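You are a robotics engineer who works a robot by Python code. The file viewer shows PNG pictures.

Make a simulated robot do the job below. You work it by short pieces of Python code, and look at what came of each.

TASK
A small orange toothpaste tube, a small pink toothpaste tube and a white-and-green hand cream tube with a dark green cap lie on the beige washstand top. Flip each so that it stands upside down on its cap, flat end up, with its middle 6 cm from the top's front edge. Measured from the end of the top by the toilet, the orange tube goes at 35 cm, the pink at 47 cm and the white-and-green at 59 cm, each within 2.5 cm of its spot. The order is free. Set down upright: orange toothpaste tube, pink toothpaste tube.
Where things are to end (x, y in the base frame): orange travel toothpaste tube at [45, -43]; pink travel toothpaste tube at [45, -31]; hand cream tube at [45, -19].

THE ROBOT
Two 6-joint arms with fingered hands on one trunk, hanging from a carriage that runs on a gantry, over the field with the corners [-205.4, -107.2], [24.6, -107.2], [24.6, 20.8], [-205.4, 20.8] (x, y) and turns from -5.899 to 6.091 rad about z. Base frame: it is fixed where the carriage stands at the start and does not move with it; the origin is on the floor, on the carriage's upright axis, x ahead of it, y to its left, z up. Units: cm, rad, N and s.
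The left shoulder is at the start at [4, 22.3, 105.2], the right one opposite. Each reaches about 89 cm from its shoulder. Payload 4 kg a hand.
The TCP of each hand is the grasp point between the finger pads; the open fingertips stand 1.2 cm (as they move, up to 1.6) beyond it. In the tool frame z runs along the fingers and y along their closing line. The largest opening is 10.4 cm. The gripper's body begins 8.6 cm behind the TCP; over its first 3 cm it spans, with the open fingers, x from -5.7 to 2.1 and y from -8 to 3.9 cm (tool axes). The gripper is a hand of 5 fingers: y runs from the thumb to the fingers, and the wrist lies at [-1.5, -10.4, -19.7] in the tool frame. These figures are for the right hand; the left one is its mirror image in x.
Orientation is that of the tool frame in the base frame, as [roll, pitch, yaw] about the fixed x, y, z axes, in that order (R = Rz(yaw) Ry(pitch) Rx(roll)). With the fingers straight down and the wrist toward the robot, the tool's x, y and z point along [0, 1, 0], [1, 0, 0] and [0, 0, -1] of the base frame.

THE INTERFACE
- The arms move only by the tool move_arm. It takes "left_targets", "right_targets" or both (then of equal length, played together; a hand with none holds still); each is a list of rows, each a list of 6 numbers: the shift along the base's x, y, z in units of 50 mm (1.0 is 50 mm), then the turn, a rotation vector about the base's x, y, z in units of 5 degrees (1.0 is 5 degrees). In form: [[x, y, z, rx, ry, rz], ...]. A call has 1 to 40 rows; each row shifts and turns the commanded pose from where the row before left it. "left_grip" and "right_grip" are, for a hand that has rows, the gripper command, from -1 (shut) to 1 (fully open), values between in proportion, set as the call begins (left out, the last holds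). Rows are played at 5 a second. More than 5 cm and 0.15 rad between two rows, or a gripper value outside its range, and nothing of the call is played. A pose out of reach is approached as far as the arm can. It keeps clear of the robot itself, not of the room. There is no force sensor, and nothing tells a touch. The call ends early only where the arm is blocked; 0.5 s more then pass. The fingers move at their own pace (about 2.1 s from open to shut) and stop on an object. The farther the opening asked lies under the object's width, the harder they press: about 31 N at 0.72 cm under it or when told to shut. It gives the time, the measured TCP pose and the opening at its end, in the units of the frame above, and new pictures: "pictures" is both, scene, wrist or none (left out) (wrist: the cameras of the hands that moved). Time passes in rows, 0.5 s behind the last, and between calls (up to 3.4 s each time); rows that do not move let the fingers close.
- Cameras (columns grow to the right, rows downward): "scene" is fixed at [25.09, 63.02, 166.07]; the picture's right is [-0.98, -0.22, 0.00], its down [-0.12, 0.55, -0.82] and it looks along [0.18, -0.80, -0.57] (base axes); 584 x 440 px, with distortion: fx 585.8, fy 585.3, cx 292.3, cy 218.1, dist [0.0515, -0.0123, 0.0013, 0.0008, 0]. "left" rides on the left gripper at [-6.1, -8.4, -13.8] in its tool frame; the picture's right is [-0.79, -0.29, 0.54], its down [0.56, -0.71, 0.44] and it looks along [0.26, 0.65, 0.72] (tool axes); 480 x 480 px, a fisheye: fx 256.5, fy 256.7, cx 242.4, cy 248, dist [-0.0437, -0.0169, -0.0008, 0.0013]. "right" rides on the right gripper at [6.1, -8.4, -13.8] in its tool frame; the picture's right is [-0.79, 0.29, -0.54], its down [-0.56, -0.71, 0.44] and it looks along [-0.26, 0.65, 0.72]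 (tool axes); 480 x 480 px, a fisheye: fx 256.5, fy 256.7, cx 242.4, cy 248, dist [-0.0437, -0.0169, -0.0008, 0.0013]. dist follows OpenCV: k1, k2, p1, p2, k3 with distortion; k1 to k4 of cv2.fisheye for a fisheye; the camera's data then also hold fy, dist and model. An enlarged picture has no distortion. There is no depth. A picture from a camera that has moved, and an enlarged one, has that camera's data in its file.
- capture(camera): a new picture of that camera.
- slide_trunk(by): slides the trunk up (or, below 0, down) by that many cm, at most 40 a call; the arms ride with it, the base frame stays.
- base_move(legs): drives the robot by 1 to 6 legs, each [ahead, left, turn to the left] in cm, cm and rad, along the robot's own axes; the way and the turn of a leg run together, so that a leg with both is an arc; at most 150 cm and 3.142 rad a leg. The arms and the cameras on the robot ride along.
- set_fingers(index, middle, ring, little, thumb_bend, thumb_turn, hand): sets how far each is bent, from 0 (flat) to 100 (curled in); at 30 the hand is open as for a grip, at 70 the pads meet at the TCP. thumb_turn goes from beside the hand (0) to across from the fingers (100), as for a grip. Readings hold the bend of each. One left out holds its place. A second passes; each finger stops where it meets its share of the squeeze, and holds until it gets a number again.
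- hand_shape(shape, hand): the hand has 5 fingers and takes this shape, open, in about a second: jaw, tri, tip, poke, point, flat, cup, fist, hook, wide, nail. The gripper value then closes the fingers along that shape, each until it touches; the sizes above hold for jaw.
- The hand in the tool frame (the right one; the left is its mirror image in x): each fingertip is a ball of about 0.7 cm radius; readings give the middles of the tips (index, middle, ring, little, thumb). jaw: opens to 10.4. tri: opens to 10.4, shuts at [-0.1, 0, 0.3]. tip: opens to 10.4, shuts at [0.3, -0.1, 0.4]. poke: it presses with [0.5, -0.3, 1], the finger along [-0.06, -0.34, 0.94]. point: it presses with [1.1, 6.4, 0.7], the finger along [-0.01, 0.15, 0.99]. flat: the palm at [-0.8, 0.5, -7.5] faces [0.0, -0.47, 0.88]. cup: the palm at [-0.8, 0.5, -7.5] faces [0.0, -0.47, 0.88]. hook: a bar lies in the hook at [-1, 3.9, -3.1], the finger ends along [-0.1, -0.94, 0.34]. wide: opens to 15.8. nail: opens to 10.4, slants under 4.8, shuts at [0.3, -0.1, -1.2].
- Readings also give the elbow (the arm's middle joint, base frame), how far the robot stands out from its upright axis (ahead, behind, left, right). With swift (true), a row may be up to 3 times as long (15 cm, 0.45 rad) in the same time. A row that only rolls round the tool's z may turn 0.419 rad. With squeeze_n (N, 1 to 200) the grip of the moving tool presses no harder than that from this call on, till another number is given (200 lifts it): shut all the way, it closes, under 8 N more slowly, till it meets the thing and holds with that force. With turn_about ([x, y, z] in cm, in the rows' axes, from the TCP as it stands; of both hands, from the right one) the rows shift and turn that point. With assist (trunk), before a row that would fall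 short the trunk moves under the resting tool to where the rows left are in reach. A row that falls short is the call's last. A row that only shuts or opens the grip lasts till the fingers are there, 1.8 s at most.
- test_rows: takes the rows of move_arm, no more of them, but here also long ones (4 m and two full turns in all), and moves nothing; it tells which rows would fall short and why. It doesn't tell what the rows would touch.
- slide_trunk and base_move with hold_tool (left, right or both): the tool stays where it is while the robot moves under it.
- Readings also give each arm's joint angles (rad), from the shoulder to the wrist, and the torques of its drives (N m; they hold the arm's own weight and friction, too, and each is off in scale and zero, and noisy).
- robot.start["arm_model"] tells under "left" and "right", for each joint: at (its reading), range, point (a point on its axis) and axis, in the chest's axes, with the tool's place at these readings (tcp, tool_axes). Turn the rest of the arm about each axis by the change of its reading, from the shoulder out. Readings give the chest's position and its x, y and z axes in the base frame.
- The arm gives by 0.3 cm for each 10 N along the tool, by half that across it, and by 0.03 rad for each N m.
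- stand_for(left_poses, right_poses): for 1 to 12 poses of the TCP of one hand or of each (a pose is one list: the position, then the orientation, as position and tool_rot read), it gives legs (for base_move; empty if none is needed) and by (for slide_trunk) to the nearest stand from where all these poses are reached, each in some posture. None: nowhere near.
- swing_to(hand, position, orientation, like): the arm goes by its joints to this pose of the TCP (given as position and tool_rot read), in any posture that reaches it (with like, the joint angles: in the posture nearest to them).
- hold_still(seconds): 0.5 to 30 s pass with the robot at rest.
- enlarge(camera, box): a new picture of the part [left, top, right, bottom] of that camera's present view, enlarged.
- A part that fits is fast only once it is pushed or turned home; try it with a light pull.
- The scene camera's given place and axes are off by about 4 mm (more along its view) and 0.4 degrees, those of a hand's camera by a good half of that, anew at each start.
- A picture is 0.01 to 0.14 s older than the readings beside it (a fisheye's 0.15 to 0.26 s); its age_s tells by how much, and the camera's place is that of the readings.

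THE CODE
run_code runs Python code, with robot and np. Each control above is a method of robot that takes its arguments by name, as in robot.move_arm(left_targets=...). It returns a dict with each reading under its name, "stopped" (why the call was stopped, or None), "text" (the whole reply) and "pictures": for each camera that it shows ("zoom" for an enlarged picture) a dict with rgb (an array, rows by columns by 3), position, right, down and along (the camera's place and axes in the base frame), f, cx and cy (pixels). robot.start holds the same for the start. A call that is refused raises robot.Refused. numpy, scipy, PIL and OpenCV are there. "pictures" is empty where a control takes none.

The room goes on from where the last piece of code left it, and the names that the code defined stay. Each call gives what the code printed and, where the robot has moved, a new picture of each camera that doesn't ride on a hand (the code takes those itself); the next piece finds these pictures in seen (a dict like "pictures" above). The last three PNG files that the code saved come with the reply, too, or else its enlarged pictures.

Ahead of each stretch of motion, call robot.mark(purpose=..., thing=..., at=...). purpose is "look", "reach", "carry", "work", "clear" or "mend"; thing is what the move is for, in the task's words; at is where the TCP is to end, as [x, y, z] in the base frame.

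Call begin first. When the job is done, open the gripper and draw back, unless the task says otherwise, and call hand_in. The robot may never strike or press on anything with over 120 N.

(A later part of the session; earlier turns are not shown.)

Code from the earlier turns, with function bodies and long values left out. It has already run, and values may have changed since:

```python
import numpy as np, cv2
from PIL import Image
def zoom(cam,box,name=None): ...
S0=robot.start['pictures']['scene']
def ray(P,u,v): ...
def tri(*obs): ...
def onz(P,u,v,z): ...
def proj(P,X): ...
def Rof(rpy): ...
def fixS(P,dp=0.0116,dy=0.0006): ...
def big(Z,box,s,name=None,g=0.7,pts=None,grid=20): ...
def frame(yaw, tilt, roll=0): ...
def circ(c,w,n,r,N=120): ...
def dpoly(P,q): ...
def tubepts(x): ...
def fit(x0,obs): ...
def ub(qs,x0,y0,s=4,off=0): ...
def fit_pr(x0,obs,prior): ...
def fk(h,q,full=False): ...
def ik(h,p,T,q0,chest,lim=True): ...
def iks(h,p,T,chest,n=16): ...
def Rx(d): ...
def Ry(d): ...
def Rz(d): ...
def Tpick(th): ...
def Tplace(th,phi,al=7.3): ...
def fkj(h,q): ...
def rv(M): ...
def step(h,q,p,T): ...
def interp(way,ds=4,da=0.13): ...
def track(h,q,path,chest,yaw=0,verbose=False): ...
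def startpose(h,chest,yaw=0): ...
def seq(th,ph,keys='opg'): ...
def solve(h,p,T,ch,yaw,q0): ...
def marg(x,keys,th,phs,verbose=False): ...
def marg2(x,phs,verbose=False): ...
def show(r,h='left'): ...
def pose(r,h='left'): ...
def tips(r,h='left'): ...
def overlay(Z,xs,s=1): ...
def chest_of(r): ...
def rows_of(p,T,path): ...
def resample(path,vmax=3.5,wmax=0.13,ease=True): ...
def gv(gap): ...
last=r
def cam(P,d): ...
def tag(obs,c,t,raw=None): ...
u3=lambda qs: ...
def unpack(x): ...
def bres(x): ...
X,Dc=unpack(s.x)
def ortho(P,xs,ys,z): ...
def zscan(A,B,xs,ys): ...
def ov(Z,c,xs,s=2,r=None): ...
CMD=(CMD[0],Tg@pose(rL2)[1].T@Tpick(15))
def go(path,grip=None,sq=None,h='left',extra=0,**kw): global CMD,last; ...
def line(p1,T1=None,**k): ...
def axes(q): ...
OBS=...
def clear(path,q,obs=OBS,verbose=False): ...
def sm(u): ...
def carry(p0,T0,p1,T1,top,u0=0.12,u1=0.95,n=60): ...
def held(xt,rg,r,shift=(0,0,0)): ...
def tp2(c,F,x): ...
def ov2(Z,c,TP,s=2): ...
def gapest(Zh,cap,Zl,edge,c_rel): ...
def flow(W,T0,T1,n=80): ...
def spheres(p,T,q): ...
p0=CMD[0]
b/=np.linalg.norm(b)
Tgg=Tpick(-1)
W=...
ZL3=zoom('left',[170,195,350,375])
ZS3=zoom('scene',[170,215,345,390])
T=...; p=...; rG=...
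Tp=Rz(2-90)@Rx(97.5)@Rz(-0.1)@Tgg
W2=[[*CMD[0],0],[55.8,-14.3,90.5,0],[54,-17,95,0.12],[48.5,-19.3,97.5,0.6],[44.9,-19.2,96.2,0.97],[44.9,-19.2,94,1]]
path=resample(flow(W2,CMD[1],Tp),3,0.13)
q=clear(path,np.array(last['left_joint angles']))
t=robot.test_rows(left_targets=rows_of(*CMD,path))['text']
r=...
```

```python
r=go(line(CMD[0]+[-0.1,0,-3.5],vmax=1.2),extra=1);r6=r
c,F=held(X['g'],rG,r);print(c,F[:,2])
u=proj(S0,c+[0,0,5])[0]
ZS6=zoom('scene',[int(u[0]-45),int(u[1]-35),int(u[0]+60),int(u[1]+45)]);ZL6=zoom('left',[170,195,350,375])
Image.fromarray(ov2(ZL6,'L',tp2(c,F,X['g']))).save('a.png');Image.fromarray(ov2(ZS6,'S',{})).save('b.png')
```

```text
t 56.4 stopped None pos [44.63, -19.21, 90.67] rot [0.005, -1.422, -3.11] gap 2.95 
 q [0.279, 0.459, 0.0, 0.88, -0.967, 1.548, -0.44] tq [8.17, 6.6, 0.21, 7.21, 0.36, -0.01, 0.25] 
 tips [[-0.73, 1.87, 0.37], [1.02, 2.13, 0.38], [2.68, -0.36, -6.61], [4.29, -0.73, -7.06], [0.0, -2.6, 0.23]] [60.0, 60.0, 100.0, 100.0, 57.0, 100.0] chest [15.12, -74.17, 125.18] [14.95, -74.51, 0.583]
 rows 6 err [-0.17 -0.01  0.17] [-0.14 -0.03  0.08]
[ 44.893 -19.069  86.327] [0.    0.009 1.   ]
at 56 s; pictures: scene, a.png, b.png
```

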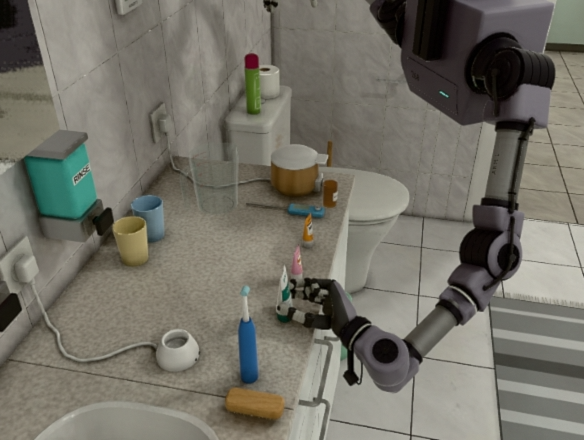

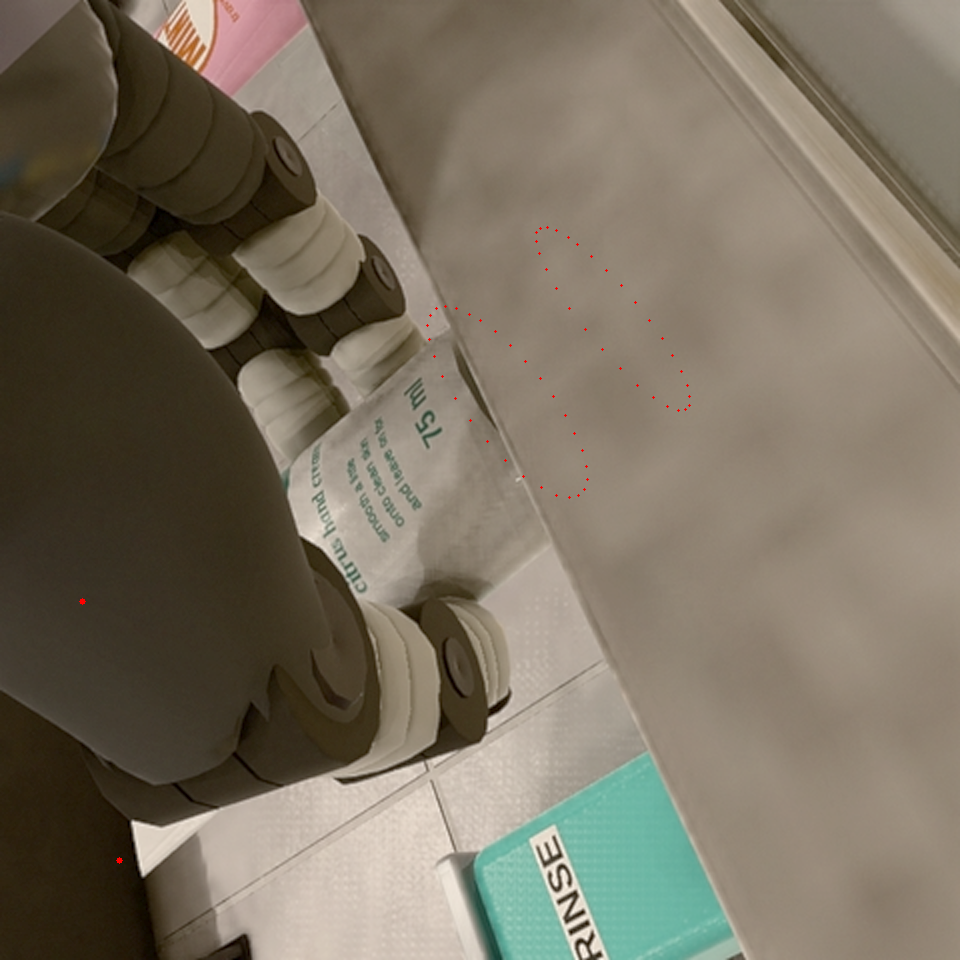

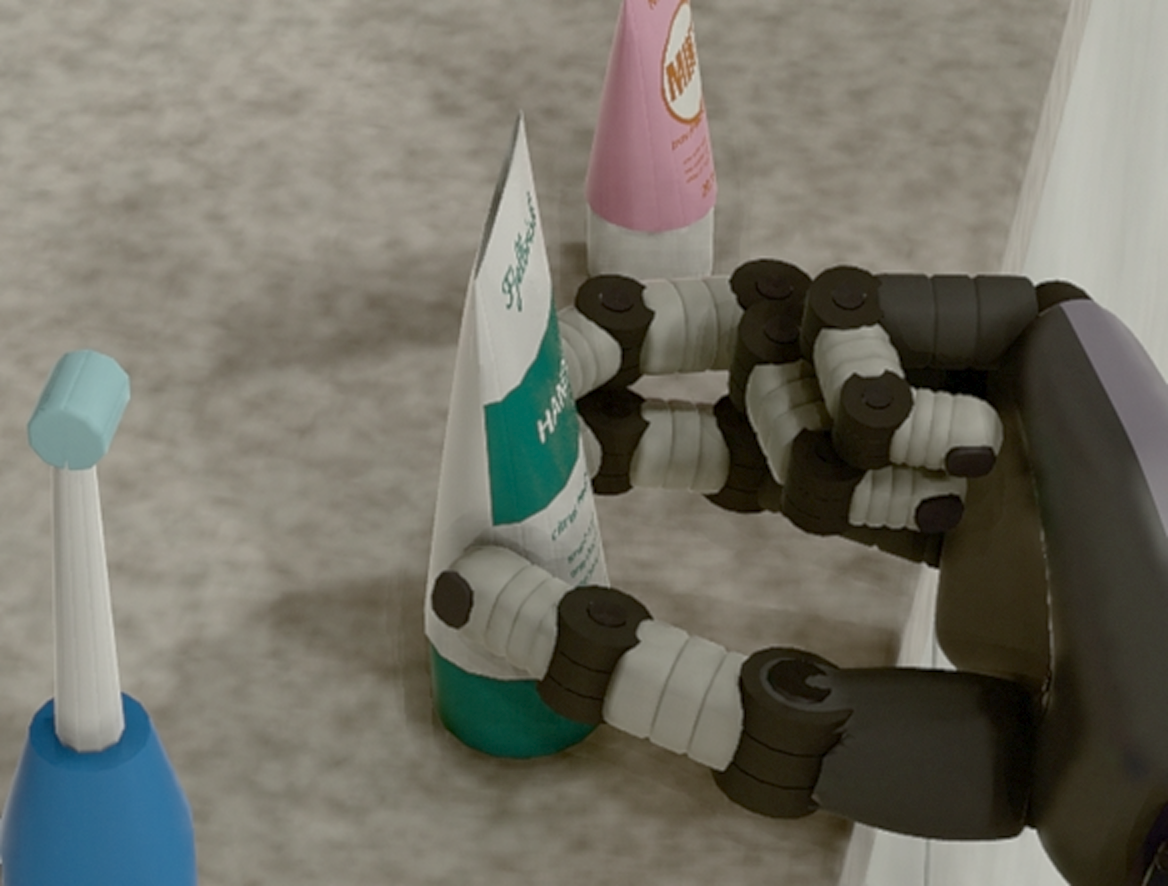

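```python
robot.mark(purpose='clear',thing='hand cream tube',at=[30,-19.7,100])
r=go([CMD],grip=gv(8.0))
ZS7=zoom('scene',[int(u[0]-45),int(u[1]-35),int(u[0]+60),int(u[1]+45)],'b.png')
OBS['green']=((45,-19),86,97.6,2.3)
p0=CMD[0];b=-np.array([CMD[1][0,2],CMD[1][1,2],0]);b/=np.linalg.norm(b)
W=[[*p0,0],[*(p0+b*4+[0,0,0.8]),0],[*(p0+b*9+[0,0,4]),0],[*(p0+b*14+[0,0,9.5]),0]]
path=resample(flow(W,CMD[1],CMD[1]),3,0.13)
clear(path[1:],np.array(last['left_joint angles']));print(robot.test_rows(left_targets=rows_of(*CMD,path))['text'])
```

```text
t 58.2 stopped None pos [44.69, -19.1, 90.51] rot [-0.005, -1.424, -3.098] gap 8.04 
 q [0.279, 0.459, 0.0, 0.878, -0.969, 1.546, -0.44] tq [9.05, 6.93, 0.49, 6.99, 0.82, 0.41, 0.18] 
 tips [[-0.98, 4.66, 0.42], [0.96, 4.71, 0.36], [2.55, -0.77, -5.6], [4.19, -0.89, -6.18], [-0.04, -4.93, 0.28]] [40.0, 39.0, 95.0, 96.0, 39.0, 99.0] chest [15.11, -74.18, 125.17] [14.95, -74.51, 0.583]
 rows 1 err [-0.11  0.1   0.01] [-0.06  0.09  0.2 ]
   joint (np.float64(0.47), array([ 0.2 ,  0.51,  0.97, -0.91,  1.54, -0.43]))
   top:idx (np.float64(2.2), array([ 41.8, -19.3,  91. ]))
   green (np.float64(1.3), 'tt', array([ 41.8, -19.3,  91. ]))
every row is in reach
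left fingertips at the last pose, as now bent (base frame): [[31.4, -24.3, 99.1], [31.1, -24.3, 101.0], [24.8, -19.1, 101.8], [23.9, -19.0, 103.2], [30.7, -14.7, 100.0]]
at 58 s; pictures: scene, b.png
```

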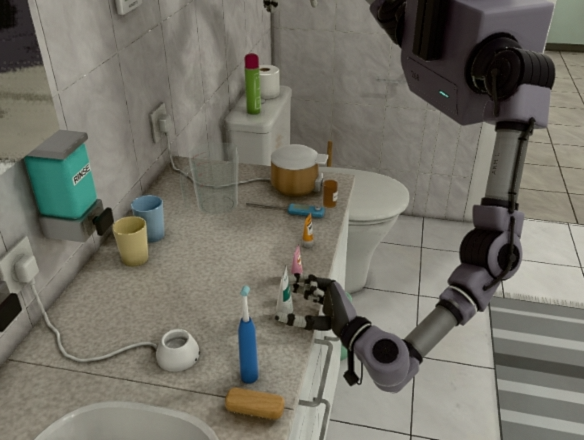

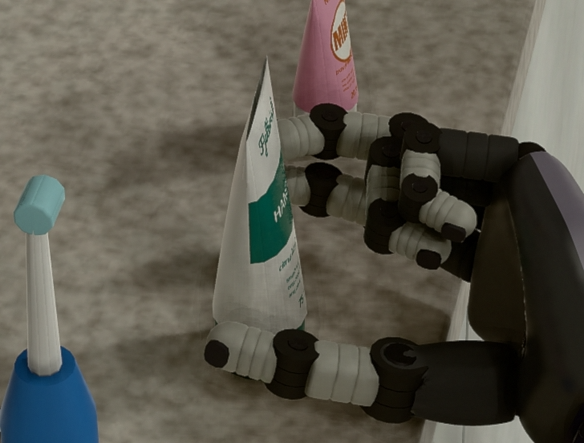

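```python
robot.mark(purpose='clear',thing='hand cream tube',at=[float(v) for v in path[-1][0]])
r=go(path,grip=1,extra=1)
ZE=zoom('scene',[235,200,365,335]);ZEr=zoom('right',[5,100,75,215])
def stand(xy,x,az):
    w=Rz(az)@np.array([0,1,0.]);a=np.array([0,0,1.]);return tp2(np.array([*xy,86.1]),np.stack([w,np.cross(a,w),a],1),x)
TP={}
for k,xy,az in(('o',(45,-43),-10),('p',(45,-31),-5),('g',(45,-19),2)):
    for kk,v in stand(xy,X[k],az).items():
        if kk!='sh': TP[k+kk]=v
Image.fromarray(ov2(ZE,'S',TP)).save('a.png');Image.fromarray(ov2(ZEr,'R',TP)).save('b.png')
S9=robot.capture(camera='scene')['pictures']['scene']
Image.fromarray(np.hstack([S0['rgb'],S9['rgb']])).save('c.png')
```

```text
t 60.2 stopped None pos [30.71, -19.75, 99.79] rot [0.003, -1.427, -3.105] gap 10.29 
 q [-0.272, 0.925, 0.0, 1.475, -0.414, 1.335, -0.459] tq [4.2, 9.48, -0.56, 5.62, 0.62, 0.48, 0.1] 
 tips [[-1.08, 5.83, 0.26], [1.02, 6.02, 0.4], [2.55, -0.77, -5.6], [4.19, -0.89, -6.18], [0.0, -5.89, 0.24]] [30.0, 30.0, 95.0, 96.0, 31.0, 98.0] chest [15.11, -74.17, 125.17] [14.96, -74.51, 0.583]
 rows 9 err [-0.1  -0.06 -0.21] [-0.13  0.26  0.25]
at 60 s; pictures: scene, a.png, b.png, c.png
```

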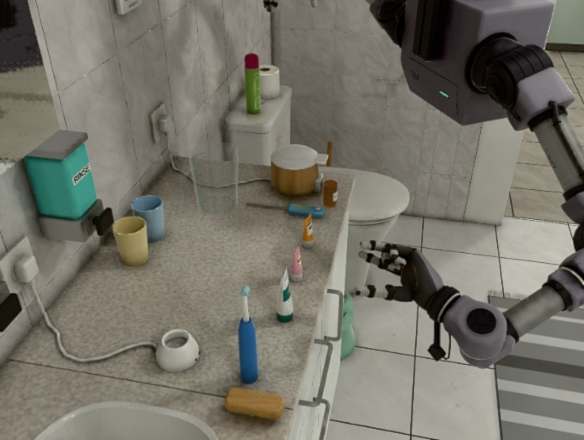

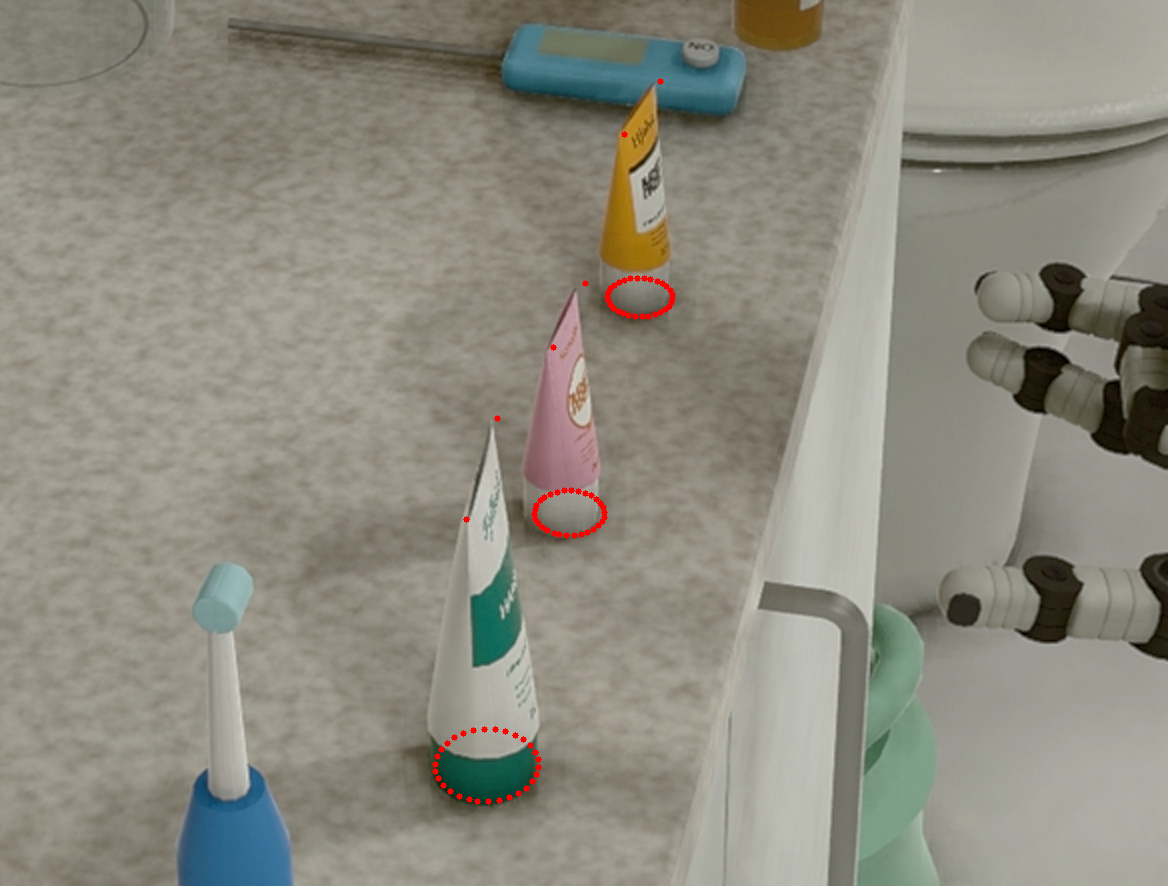

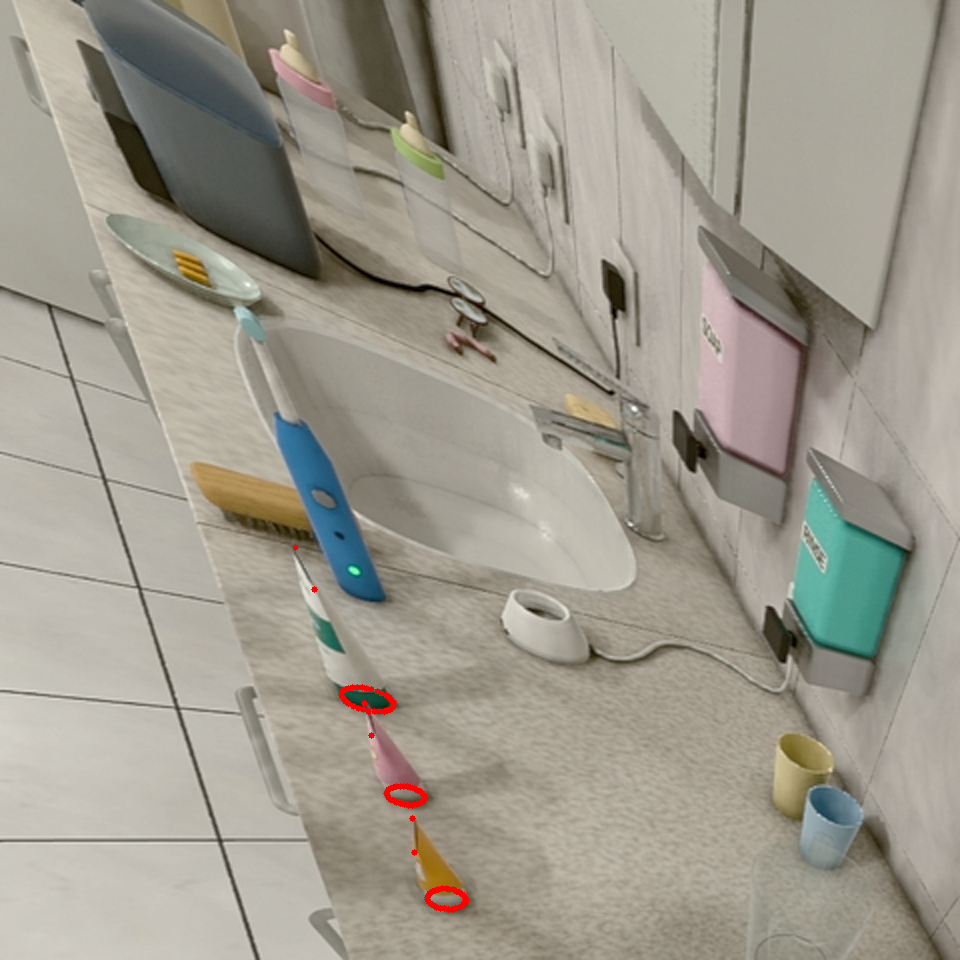

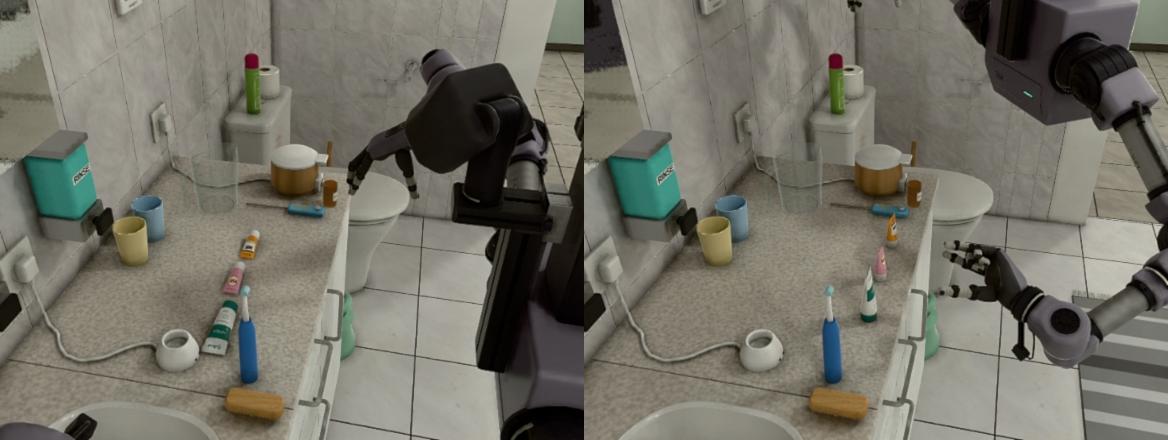

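Request:
hand_in()

```text
Handed in.
```

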